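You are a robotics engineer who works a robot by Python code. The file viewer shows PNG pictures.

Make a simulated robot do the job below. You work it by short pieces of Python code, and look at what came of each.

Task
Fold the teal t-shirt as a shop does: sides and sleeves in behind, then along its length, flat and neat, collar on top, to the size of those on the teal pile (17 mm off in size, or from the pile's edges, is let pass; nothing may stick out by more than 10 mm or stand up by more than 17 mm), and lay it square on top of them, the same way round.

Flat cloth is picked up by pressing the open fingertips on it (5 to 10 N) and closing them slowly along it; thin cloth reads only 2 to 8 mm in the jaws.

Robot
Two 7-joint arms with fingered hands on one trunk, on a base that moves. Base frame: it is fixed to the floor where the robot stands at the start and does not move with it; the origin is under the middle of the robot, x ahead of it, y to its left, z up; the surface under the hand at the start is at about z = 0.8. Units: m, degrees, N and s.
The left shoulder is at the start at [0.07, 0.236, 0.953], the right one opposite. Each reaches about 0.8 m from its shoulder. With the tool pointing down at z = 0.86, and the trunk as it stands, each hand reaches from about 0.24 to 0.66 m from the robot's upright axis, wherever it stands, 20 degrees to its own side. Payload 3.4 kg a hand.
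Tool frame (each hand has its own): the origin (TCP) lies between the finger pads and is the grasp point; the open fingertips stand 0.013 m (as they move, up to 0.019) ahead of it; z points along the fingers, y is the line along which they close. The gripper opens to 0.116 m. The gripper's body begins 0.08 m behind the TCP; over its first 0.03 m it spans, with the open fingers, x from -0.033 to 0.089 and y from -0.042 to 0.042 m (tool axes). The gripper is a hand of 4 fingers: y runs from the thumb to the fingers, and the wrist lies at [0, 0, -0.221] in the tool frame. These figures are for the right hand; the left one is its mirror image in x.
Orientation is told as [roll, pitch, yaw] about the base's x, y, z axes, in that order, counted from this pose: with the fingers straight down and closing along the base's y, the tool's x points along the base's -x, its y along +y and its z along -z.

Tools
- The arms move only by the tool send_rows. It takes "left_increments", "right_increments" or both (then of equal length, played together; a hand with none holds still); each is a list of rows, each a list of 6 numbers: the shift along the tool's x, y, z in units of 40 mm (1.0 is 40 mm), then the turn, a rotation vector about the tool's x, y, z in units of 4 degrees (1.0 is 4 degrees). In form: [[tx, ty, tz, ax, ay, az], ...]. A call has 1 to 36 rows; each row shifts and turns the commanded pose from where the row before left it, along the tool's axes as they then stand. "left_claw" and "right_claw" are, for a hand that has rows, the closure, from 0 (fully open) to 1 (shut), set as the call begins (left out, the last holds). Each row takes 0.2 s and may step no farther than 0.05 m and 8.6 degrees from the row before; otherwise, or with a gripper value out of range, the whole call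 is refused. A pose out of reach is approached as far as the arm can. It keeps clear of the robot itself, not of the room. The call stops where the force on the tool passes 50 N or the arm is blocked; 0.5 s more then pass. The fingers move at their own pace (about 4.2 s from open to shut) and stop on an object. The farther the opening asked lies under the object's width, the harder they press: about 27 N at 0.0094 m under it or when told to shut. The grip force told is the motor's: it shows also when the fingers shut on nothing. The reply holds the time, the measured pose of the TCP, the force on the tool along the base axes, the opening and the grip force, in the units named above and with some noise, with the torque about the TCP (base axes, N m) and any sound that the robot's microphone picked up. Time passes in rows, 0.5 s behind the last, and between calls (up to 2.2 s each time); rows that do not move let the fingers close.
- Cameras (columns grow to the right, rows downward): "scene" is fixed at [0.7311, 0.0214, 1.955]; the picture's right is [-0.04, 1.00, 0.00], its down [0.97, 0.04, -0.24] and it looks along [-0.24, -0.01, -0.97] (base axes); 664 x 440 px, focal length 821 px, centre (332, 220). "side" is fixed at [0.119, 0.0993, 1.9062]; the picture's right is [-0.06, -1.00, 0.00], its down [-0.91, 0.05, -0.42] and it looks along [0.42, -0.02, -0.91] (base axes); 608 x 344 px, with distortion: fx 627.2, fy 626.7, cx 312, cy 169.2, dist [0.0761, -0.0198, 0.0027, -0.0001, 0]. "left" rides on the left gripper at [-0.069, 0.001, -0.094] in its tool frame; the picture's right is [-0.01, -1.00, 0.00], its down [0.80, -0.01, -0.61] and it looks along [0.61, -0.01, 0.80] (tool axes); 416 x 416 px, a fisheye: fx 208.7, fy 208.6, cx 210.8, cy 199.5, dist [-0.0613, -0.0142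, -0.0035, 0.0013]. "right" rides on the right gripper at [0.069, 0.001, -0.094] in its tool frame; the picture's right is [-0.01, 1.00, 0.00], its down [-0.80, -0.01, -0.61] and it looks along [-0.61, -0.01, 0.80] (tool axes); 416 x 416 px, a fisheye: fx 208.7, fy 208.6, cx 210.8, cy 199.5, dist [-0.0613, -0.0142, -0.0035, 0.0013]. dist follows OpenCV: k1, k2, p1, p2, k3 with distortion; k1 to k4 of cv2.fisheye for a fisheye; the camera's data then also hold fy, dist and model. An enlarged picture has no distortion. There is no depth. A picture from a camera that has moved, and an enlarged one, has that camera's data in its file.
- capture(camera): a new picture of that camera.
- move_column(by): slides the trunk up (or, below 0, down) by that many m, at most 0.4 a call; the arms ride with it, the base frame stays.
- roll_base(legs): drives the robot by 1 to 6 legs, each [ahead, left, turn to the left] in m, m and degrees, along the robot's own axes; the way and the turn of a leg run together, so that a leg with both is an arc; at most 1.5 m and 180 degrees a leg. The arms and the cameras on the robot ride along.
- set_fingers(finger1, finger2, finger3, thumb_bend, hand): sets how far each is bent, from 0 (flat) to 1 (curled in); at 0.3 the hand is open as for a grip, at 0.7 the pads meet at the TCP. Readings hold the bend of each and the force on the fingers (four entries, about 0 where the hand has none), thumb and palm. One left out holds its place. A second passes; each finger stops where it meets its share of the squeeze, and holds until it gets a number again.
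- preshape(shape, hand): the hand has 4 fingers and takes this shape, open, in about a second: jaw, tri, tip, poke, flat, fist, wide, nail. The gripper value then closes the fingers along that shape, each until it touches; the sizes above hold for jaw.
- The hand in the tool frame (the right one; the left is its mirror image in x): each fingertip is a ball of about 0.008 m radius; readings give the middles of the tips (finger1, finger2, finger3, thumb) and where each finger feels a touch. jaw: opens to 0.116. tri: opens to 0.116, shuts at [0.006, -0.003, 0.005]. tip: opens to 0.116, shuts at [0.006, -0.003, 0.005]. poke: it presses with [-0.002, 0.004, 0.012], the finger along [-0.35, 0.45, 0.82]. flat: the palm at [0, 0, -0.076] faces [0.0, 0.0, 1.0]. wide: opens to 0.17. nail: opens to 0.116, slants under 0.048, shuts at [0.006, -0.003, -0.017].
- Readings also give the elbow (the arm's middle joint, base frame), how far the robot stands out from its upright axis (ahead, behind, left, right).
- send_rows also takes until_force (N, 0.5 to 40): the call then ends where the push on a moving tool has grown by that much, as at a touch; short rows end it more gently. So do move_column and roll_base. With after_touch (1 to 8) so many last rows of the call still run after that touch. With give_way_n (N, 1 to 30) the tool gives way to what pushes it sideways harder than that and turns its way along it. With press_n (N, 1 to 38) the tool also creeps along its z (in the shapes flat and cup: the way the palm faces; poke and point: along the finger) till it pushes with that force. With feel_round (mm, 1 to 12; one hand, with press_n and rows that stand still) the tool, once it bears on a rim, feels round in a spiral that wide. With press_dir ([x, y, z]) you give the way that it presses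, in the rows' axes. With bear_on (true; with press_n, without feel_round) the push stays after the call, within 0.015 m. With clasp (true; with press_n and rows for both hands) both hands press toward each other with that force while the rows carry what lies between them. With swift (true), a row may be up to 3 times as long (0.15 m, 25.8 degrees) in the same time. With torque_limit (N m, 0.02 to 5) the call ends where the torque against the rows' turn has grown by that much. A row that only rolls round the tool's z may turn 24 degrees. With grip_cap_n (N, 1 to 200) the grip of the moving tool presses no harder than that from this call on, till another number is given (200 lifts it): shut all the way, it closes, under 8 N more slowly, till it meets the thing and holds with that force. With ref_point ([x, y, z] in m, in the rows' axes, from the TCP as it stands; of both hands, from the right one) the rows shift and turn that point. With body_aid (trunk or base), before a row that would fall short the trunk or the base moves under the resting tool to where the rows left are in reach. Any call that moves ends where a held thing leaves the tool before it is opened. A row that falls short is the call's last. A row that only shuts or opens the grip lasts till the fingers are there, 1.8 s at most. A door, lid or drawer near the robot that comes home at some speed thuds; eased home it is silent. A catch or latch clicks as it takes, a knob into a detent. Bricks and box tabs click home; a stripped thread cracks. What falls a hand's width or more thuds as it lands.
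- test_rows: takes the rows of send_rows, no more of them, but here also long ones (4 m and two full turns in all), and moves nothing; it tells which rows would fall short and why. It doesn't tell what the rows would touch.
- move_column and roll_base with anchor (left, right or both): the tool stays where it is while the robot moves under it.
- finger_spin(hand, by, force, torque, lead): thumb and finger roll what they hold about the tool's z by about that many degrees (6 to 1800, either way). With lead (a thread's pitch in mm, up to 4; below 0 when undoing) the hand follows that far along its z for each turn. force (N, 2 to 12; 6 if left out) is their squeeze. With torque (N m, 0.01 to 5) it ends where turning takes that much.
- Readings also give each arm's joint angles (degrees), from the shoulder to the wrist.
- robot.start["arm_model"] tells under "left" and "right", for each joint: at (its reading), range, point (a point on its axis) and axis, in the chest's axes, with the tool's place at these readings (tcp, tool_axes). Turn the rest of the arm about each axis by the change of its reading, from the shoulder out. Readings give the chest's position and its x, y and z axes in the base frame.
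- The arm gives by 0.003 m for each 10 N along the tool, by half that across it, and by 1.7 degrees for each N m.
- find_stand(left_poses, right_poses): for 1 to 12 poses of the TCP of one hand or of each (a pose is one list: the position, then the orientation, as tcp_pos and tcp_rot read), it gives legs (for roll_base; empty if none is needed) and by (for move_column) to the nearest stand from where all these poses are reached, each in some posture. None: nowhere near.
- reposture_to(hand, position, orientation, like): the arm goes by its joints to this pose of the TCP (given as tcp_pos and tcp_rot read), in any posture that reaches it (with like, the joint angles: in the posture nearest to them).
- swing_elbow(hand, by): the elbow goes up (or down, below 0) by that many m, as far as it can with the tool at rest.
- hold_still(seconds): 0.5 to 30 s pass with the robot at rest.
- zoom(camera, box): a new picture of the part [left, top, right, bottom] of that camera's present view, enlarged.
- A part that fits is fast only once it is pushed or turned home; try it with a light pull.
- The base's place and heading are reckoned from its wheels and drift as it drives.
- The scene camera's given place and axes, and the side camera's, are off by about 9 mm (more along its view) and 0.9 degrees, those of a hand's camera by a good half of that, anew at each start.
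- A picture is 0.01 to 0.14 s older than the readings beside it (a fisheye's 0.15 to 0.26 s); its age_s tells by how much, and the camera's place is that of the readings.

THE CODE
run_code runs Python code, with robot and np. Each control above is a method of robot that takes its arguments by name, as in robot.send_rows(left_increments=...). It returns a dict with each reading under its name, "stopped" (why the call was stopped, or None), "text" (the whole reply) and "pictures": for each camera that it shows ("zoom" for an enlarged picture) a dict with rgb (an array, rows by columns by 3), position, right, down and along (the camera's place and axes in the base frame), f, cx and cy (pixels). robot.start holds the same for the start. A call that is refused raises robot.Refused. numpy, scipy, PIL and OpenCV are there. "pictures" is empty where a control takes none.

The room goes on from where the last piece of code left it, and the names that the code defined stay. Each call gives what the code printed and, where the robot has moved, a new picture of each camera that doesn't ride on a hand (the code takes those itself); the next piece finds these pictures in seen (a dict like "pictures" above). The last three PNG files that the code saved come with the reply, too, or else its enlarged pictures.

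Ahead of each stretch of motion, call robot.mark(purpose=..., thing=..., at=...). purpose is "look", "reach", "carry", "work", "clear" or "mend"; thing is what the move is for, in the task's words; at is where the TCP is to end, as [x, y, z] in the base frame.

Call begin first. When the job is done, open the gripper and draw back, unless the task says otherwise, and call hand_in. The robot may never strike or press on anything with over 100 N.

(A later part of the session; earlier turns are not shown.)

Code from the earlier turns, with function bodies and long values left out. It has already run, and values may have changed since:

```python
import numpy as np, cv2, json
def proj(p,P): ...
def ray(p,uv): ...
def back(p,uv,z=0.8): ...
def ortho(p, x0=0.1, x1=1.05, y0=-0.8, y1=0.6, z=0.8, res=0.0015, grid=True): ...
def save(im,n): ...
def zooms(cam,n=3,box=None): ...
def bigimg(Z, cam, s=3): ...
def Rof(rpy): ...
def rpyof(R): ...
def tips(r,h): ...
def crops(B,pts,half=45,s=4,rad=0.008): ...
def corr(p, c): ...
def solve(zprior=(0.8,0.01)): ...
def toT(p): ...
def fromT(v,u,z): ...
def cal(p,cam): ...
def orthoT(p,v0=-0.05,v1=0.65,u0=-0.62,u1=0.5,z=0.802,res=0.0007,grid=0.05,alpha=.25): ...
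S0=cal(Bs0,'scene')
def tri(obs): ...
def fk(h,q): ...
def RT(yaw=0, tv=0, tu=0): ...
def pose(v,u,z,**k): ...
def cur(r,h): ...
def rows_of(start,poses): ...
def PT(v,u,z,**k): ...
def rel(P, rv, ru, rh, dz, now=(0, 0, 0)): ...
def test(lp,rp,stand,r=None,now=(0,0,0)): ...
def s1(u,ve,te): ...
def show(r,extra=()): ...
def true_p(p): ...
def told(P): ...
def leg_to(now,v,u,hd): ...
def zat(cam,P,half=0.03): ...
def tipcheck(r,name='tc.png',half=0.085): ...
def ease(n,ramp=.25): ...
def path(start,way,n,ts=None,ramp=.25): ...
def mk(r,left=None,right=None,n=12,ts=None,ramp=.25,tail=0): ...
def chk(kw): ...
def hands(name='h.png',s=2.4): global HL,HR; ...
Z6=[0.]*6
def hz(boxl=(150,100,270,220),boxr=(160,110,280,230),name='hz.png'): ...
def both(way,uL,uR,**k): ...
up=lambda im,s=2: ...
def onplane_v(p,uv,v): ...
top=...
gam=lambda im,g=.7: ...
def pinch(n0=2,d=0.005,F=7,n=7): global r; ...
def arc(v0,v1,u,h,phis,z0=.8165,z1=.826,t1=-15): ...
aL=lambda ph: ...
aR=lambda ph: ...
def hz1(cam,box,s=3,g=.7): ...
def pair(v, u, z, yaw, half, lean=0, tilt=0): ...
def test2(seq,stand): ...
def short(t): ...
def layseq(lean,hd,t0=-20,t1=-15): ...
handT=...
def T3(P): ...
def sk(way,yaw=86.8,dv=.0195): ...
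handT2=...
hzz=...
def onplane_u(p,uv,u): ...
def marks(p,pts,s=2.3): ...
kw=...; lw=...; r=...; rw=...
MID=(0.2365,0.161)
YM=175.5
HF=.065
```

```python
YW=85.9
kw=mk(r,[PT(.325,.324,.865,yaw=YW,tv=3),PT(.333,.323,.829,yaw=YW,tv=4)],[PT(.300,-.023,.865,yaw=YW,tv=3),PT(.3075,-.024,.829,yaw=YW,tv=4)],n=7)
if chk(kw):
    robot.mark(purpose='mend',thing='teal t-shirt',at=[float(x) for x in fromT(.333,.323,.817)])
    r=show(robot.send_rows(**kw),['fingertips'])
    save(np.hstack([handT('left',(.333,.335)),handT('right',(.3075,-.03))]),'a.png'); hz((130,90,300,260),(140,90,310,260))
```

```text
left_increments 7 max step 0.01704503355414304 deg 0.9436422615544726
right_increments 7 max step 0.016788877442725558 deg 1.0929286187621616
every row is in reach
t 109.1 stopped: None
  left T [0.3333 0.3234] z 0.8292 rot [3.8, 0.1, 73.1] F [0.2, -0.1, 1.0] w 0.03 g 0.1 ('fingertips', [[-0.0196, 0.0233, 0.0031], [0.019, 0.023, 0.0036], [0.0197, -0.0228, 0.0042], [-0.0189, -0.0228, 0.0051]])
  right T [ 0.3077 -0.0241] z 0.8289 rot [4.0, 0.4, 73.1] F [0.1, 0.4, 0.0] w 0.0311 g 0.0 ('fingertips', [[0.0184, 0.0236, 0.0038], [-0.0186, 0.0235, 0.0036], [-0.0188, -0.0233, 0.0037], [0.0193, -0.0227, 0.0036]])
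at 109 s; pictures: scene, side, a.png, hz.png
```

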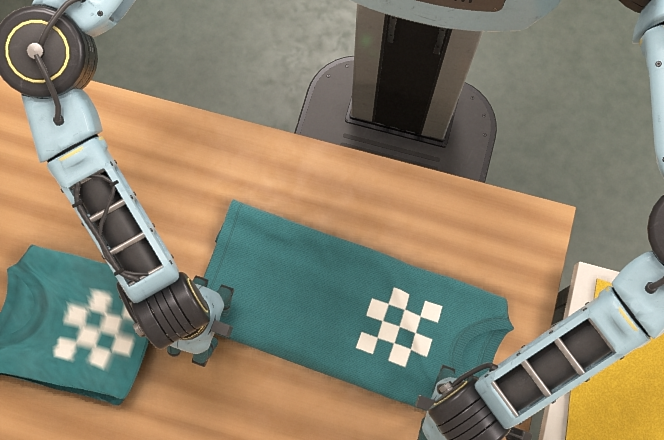

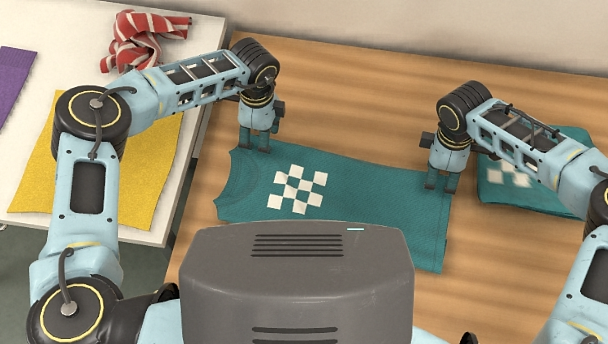

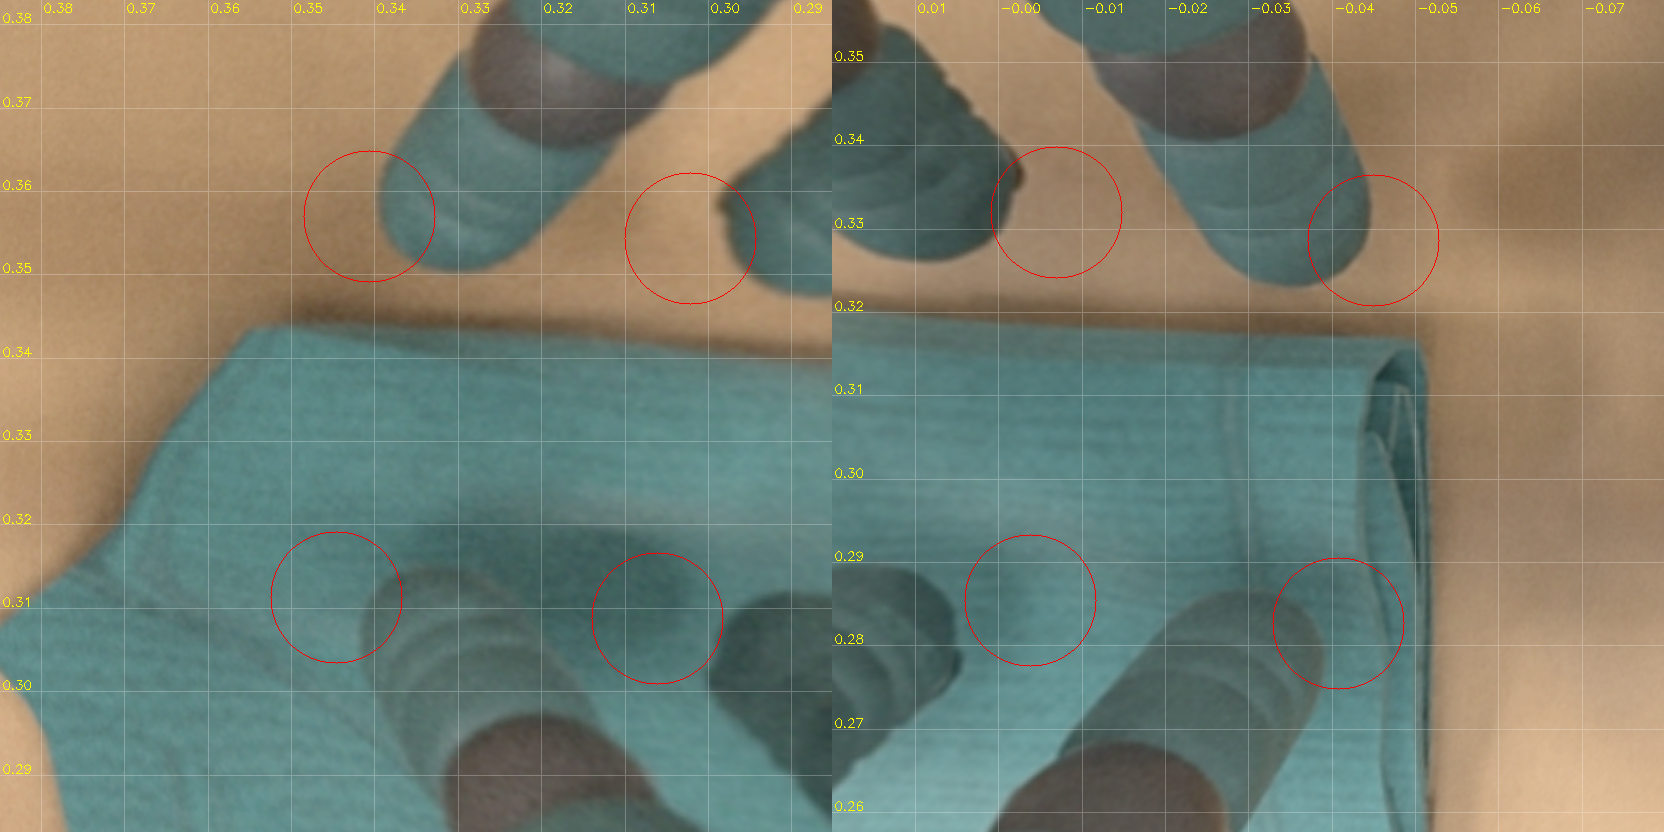

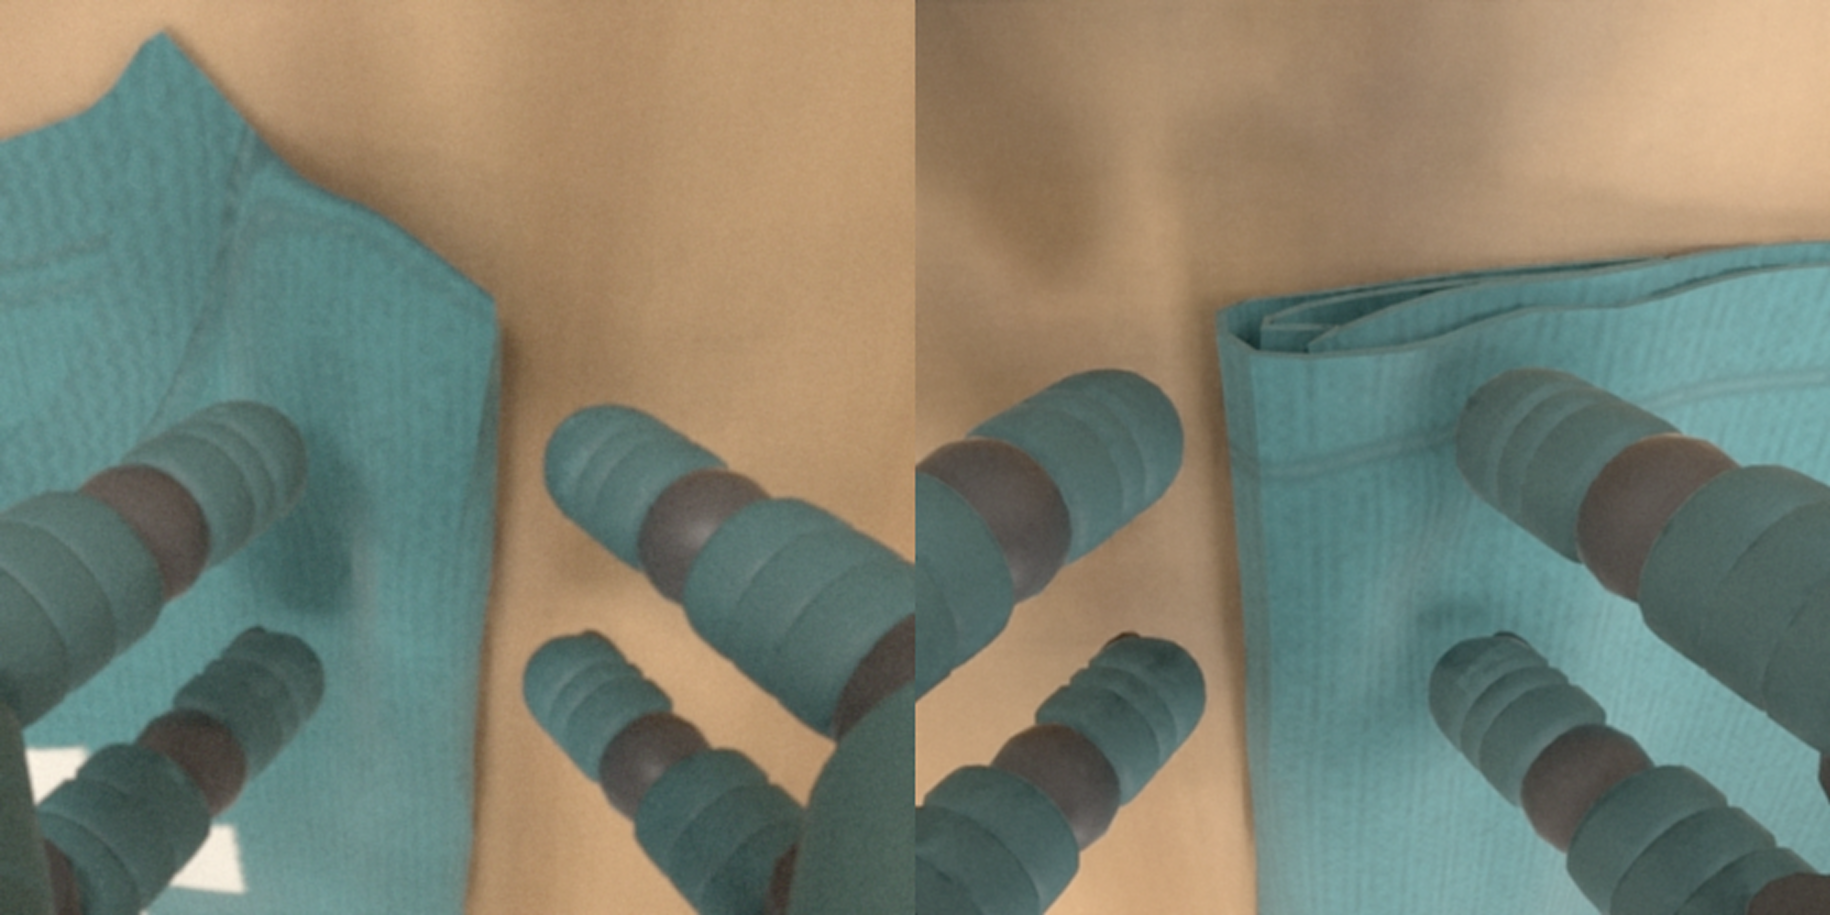

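```python
kw=mk(r,[PT(.3315,.323,.819,yaw=YW,tv=4)],[PT(.3075,-.0225,.819,yaw=YW,tv=4)],n=3,tail=4)
r=show(robot.send_rows(**kw,press_n=6))
if all(3.5<r[h+'_contact_force'][2]<13 for h in('left','right')):
    r=show(robot.send_rows(left_increments=[Z6]*7,right_increments=[Z6]*7,press_n=6,left_claw=1,right_claw=1),['fingertips'])
hz((150,115,270,235),(160,110,280,230)); top(z=.808)
```

```text
t 111.2 stopped: None
  left T [0.3311 0.3227] z 0.8154 rot [4.1, 0.2, 73.1] F [0.5, 1.1, 7.1] w 0.03 g 0.0
  right T [ 0.3073 -0.0225] z 0.8164 rot [3.9, 0.4, 73.1] F [-0.2, -1.3, 6.3] w 0.0303 g 0.0
t 114.6 stopped: None
  left T [0.3301 0.3229] z 0.8154 rot [4.2, 0.2, 73.1] F [0.8, -0.9, 5.6] w 0.0 g 26.6 ('fingertips', [[-0.0185, 0.0119, 0.0053], [0.019, 0.0129, 0.0039], [0.0183, -0.0027, 0.0049], [-0.0191, -0.0044, 0.0051]])
  right T [ 0.3071 -0.0216] z 0.8174 rot [4.0, 0.4, 73.1] F [-1.0, -0.1, 6.3] w 0.0 g 27.0 ('fingertips', [[0.0185, 0.0124, 0.0049], [-0.0187, 0.0119, 0.006], [-0.0187, -0.0038, 0.0058], [0.0192, -0.0044, 0.0047]])
at 116 s; pictures: scene, side, hz.png, top.png
```

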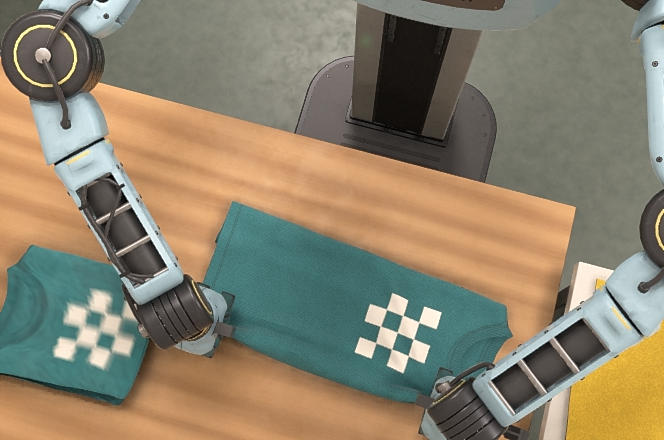

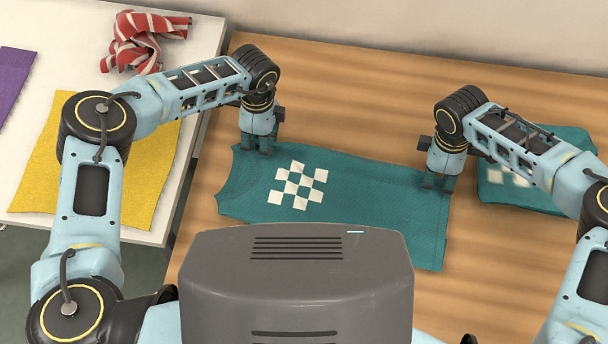

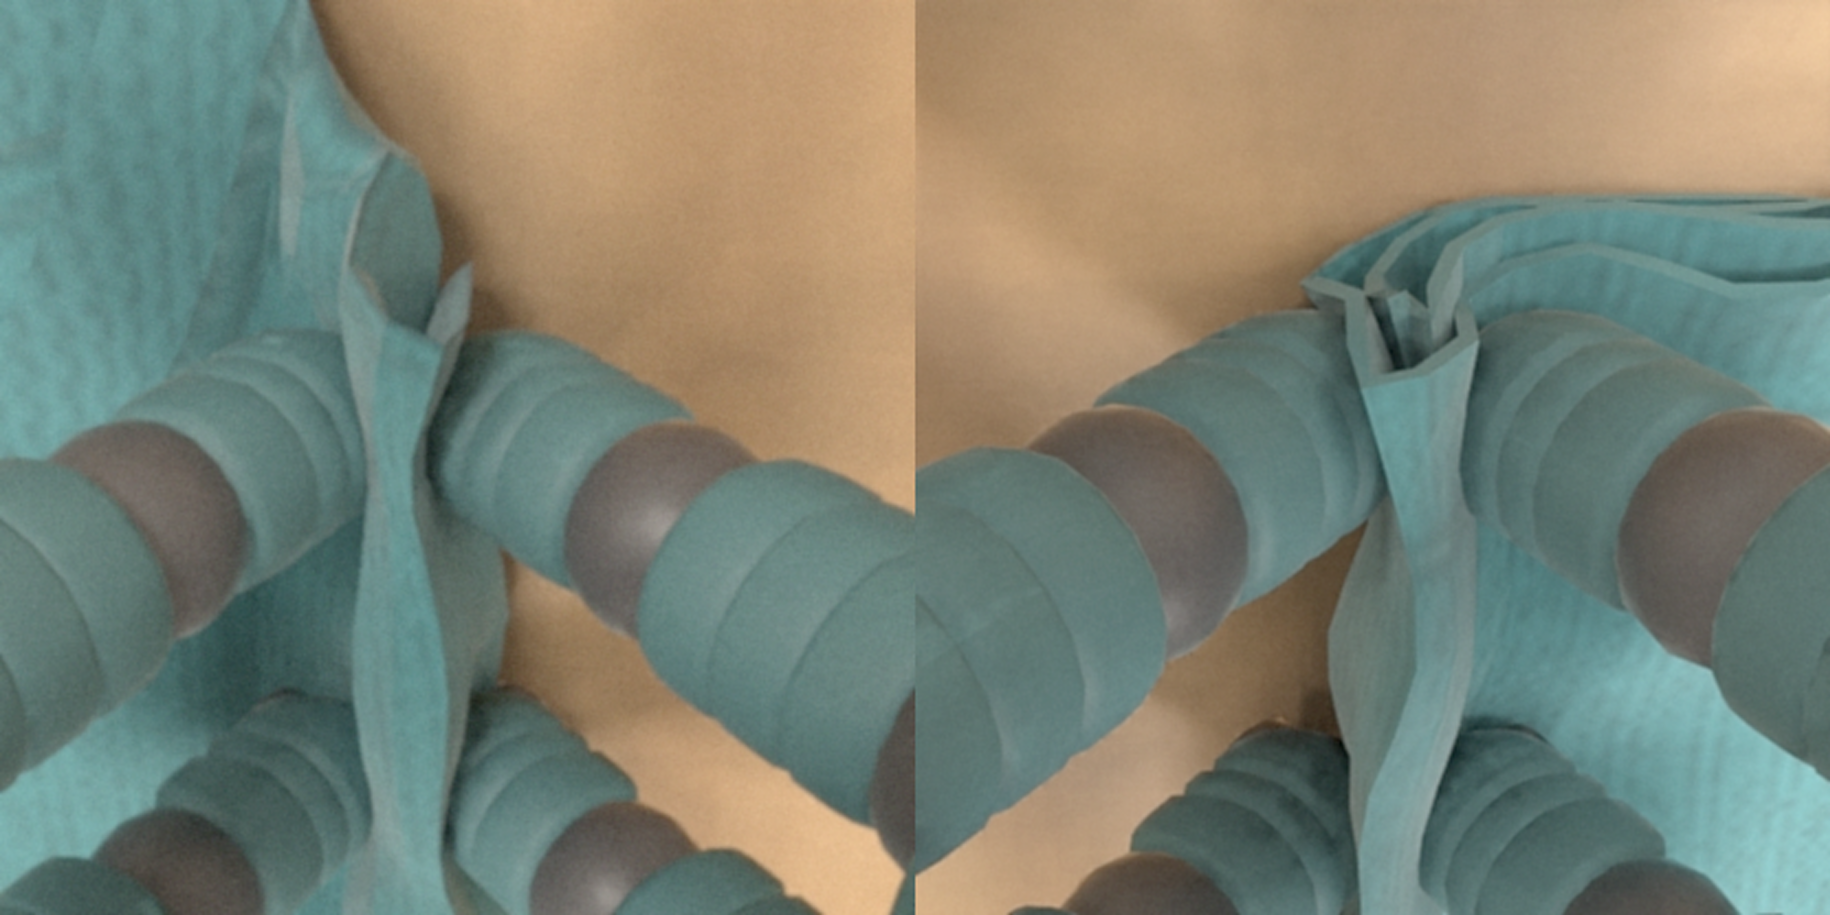

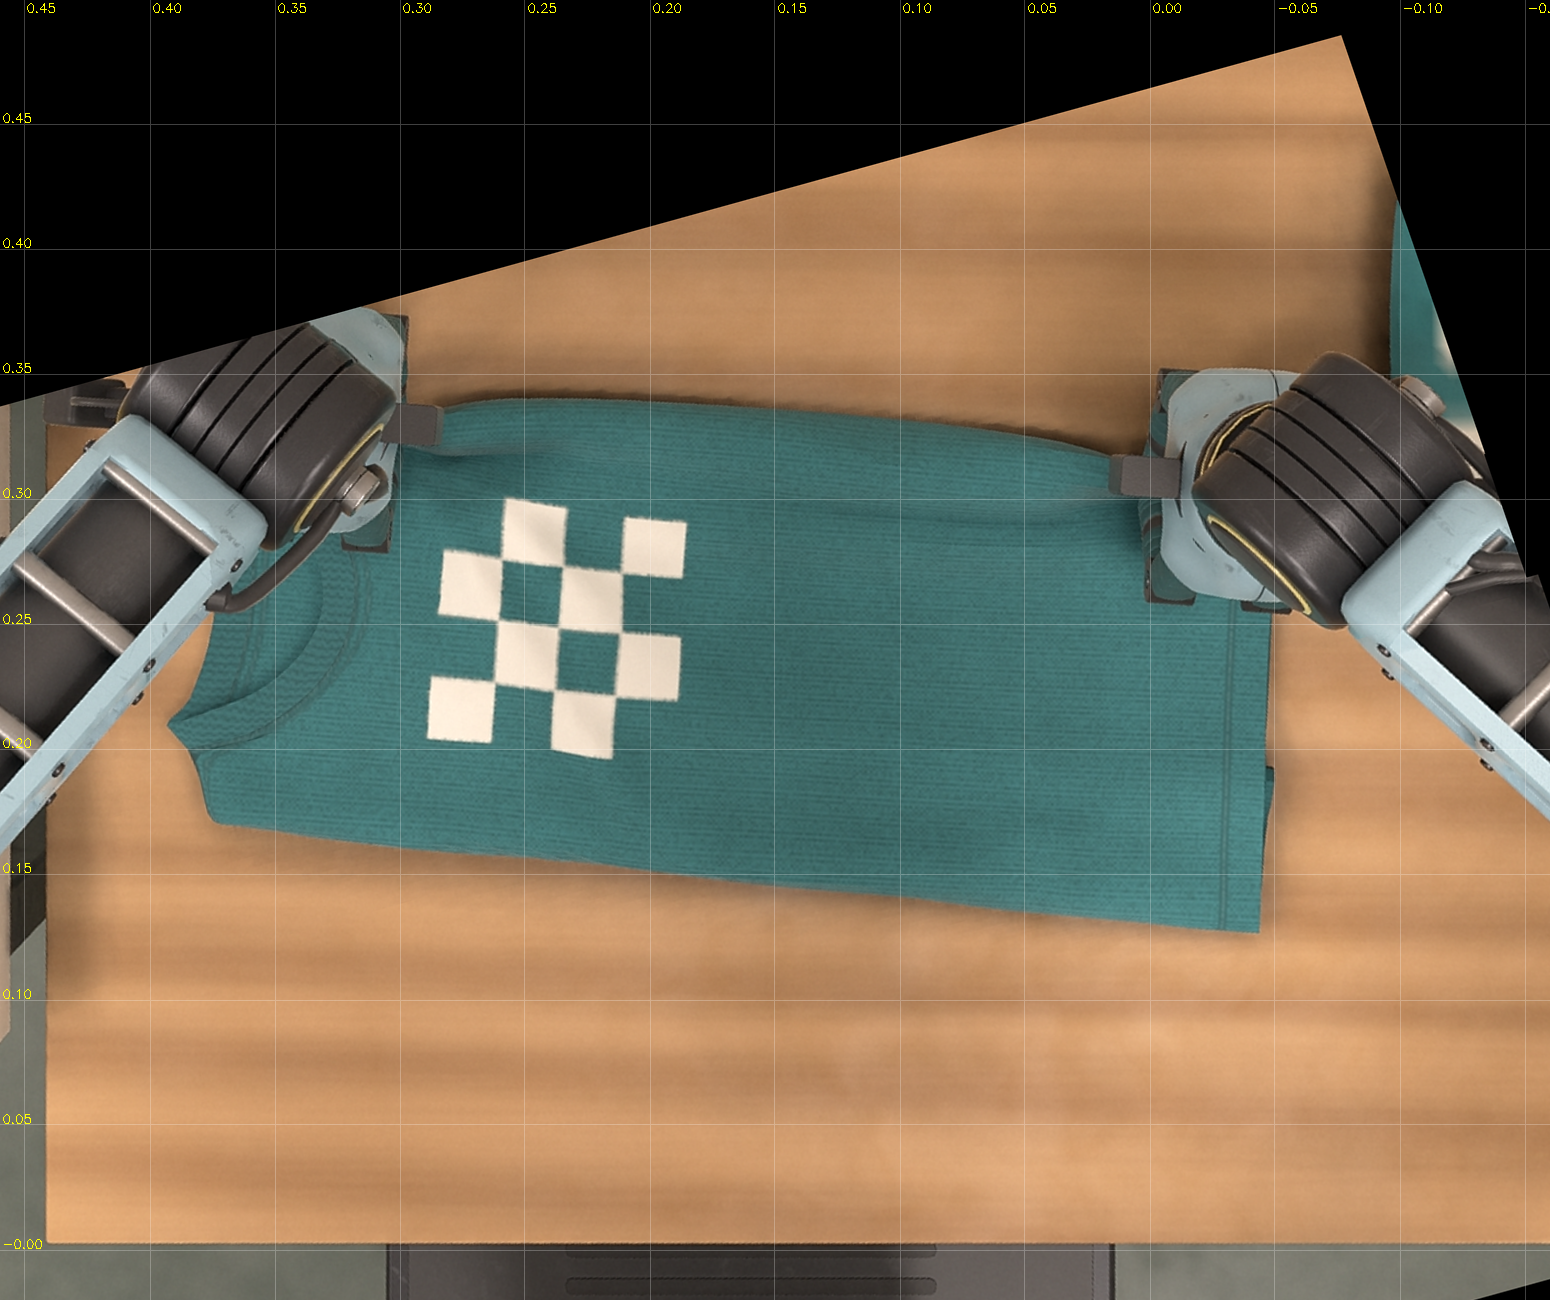

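```python
UL2,UR2=0.3265,-0.0245
def sk2(way,yaw=84.8):
    return [PT(v,UL2,z,yaw=yaw,tv=t) for v,vr,z,t in way],[PT(vr,UR2,z,yaw=yaw,tv=t) for v,vr,z,t in way]
lw,rw=sk2([(.320,.295,.846,4),(.278,.250,.893,3),(.226,.194,.945,1),(.174,.139,.982,0)])
kw=mk(r,lw,rw,n=17)
if chk(kw):
    r=show(robot.send_rows(**kw))
    hz((130,60,330,260),(110,60,310,260)); top(z=0.803)
    zs=cal(robot.zoom(camera='side',box=[170,120,490,300])['pictures']['zoom'],'side'); save(up(gam(zs['rgb'],.85),2.5),'a.png')
```

```text
left_increments 17 max step 0.01791871533243761 deg 0.5326121933597658
right_increments 17 max step 0.018242725869790404 deg 0.5250262454525734
every row is in reach
t 122.5 stopped: None
  left T [0.174  0.3273] z 0.98 rot [-0.2, 0.0, 72.2] F [0.1, -1.0, 0.5] w 0.0 g 26.9
  right T [ 0.139  -0.0253] z 0.979 rot [0.1, 0.1, 71.8] F [1.1, 0.2, -0.3] w 0.0 g 26.7
at 124 s; pictures: scene, side, hz.png, top.png, a.png
```

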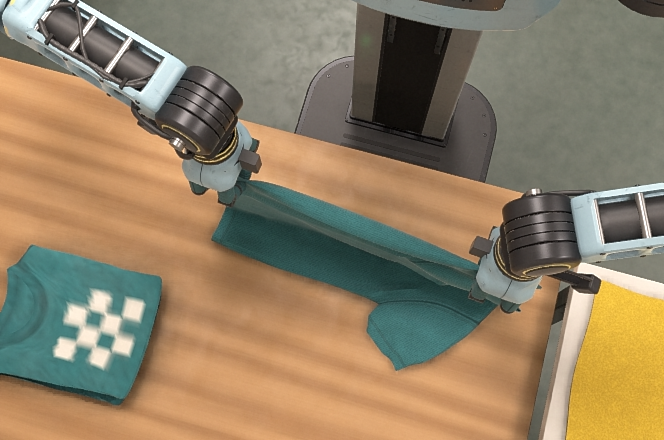

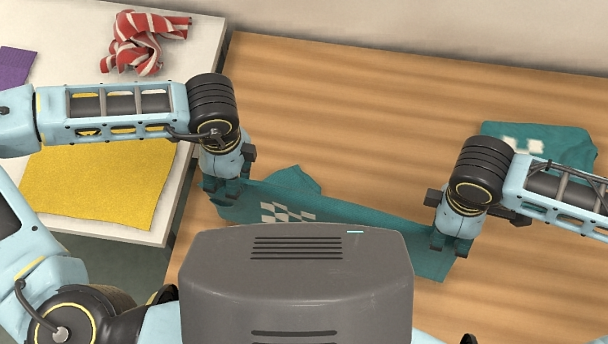

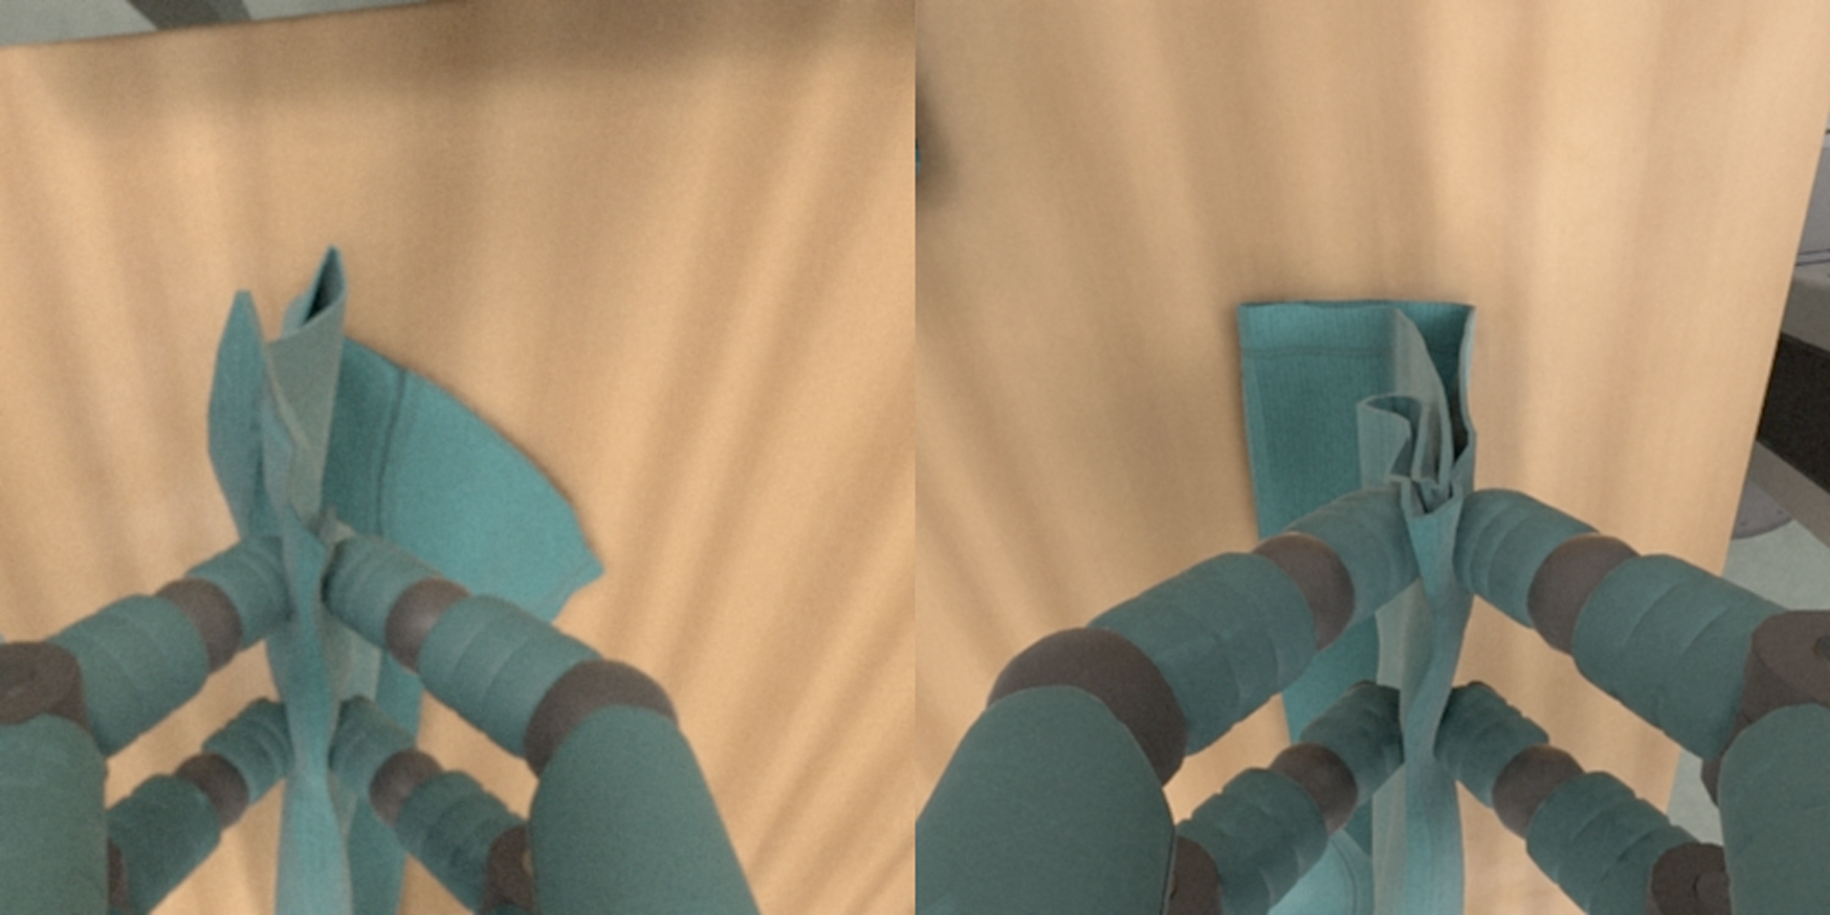

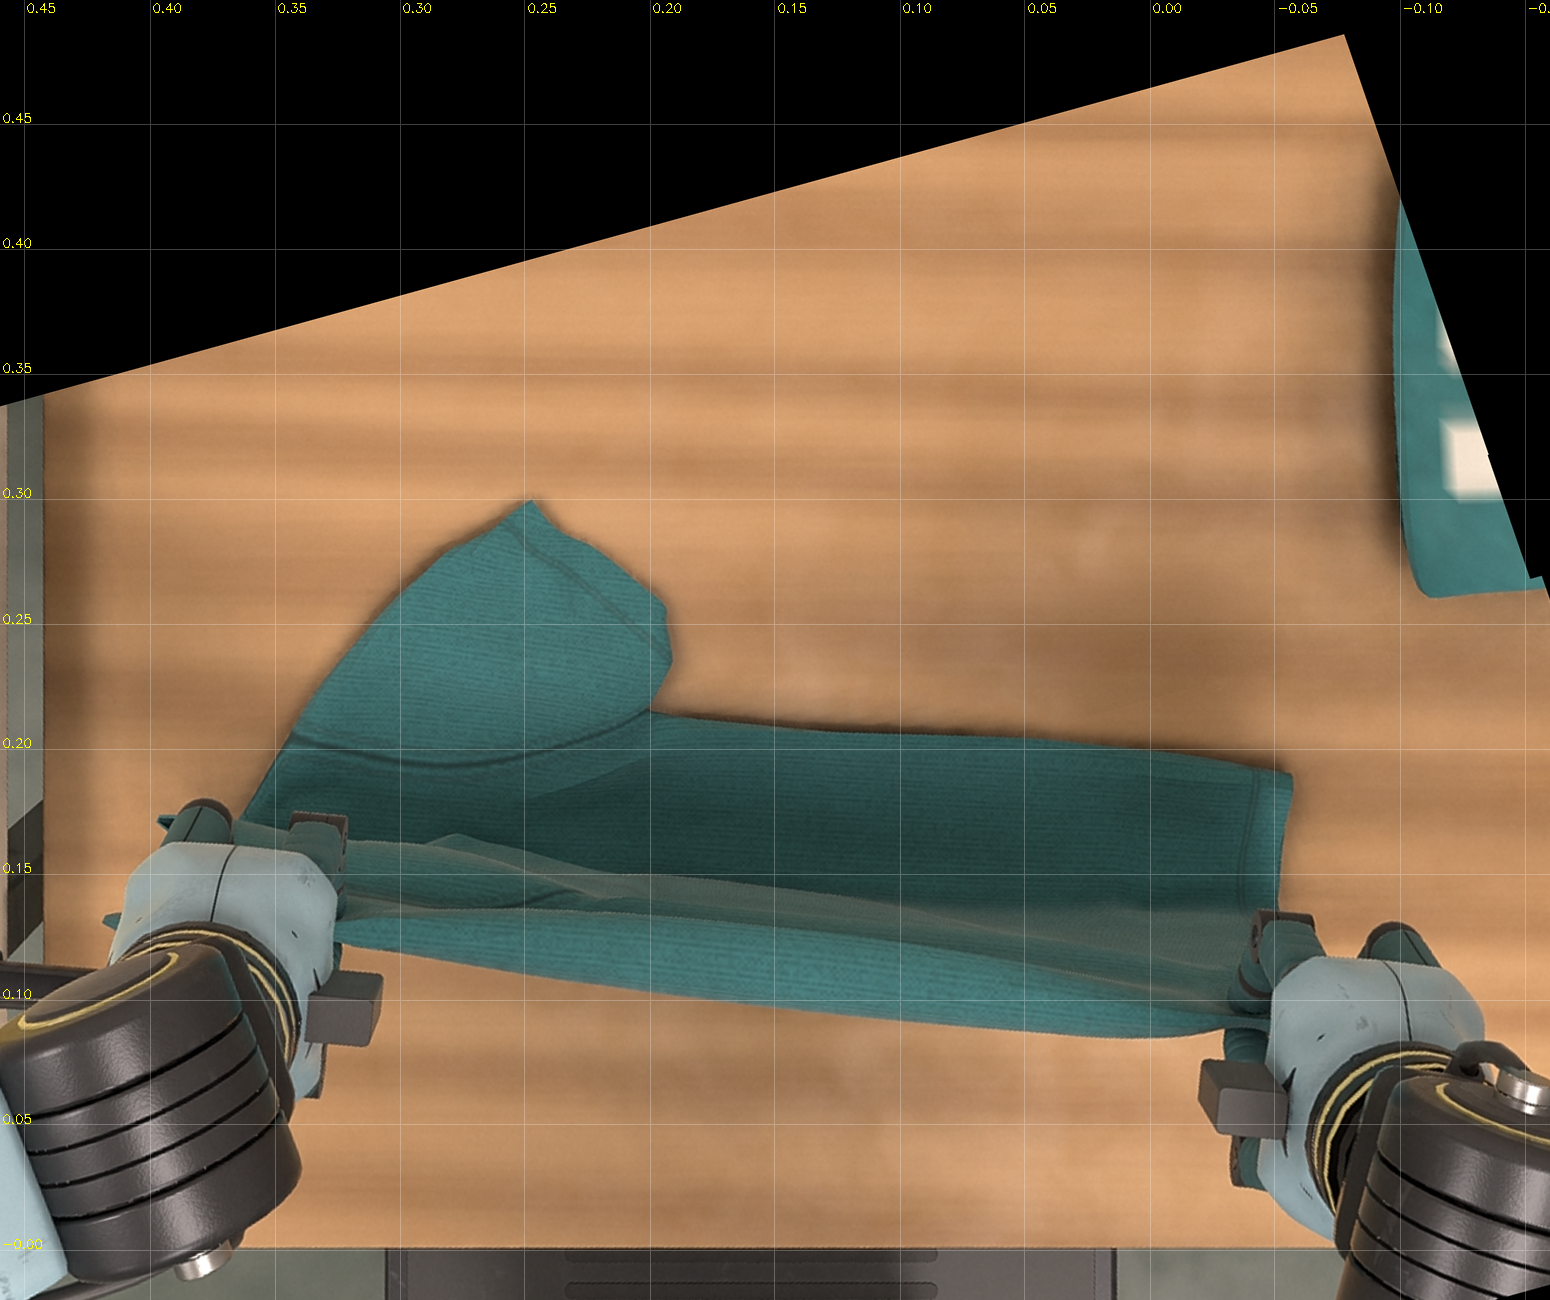

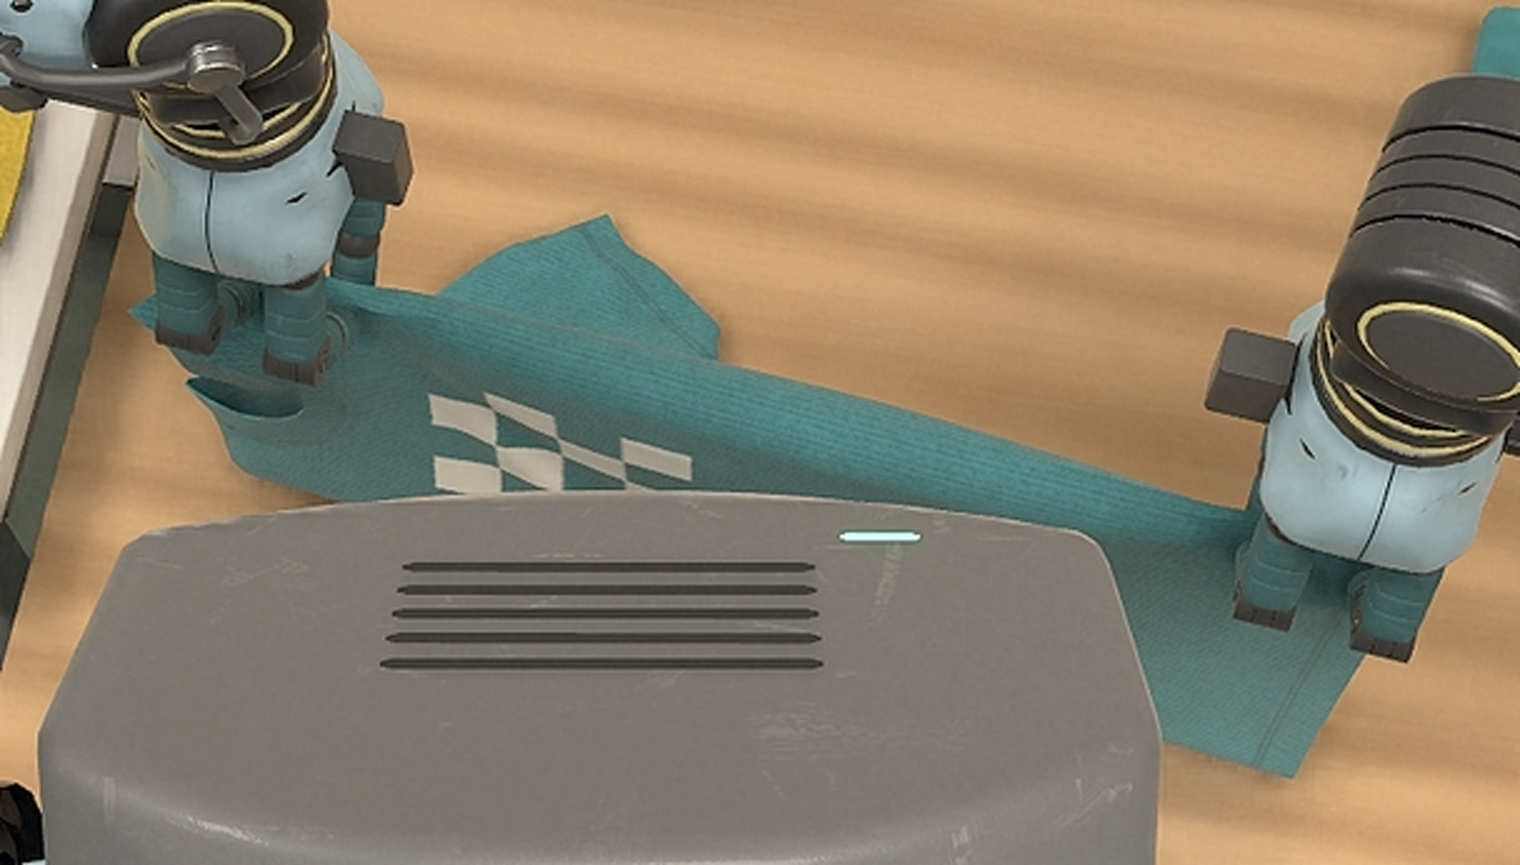

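```python
zl=cal(robot.zoom(camera='left',box=[130,60,330,260])['pictures']['zoom'],'left'); zr=cal(robot.zoom(camera='right',box=[110,60,310,260])['pictures']['zoom'],'right')
print(zs['rgb'].shape)
print('collar up',T3(tri([(zs,(128/2.5,312/2.5)),(zl,(243/2.2,291/2.2))])))
print('collar low',T3(tri([(zs,(187/2.5,382/2.5)),(zl,(332/2.2,246/2.2))])))
print('hem bend',T3(tri([(zs,(1294/2.5,777/2.5)),(zr,((1474-915)/2.2,306/2.2))])))
```

```text
(346, 608, 3)
collar up [0.1642 0.388  0.954 ]
collar low [0.1789 0.3871 0.8548]
hem bend [ 0.1088 -0.0471  0.8072]
at 124 s; pictures: 365_zoom.png, 366_zoom.png
```

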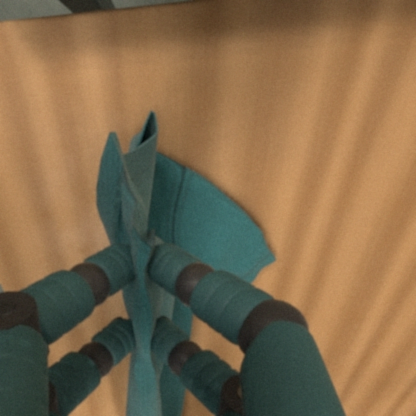

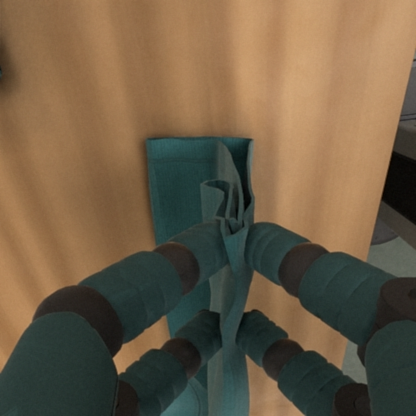

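```python
lw,rw=sk2([(.162,.129,.976,0),(.166,.134,.962,0),(.196,.165,.936,3),(.238,.203,.899,8),(.268,.228,.890,11),(.282,.241,.883,13),(.299,.258,.857,17)],yaw=83.6)
kw=mk(r,lw,rw,n=22,ramp=.15)
if chk(kw):
    robot.mark(purpose='work',thing='teal t-shirt',at=[float(x) for x in fromT(.33,UL2,.828)])
    r=show(robot.send_rows(**kw))
    hzz((70,90,250,270),(160,90,360,290)); top(z=0.808)
```

```text
left_increments 22 max step 0.011495776142614161 deg 1.36309862443697
right_increments 22 max step 0.011052365899426524 deg 1.3391010364002198
every row is in reach
t 129.2 stopped: None
  left T [0.2993 0.3255] z 0.8563 rot [16.8, 2.0, 70.9] F [0.6, -0.8, -0.1] w 0.0 g 27.1
  right T [ 0.2583 -0.0242] z 0.8573 rot [16.6, 1.8, 71.3] F [-1.5, -0.3, 0.1] w 0.0 g 26.8
at 129 s; pictures: scene, side, hz.png, top.png
```

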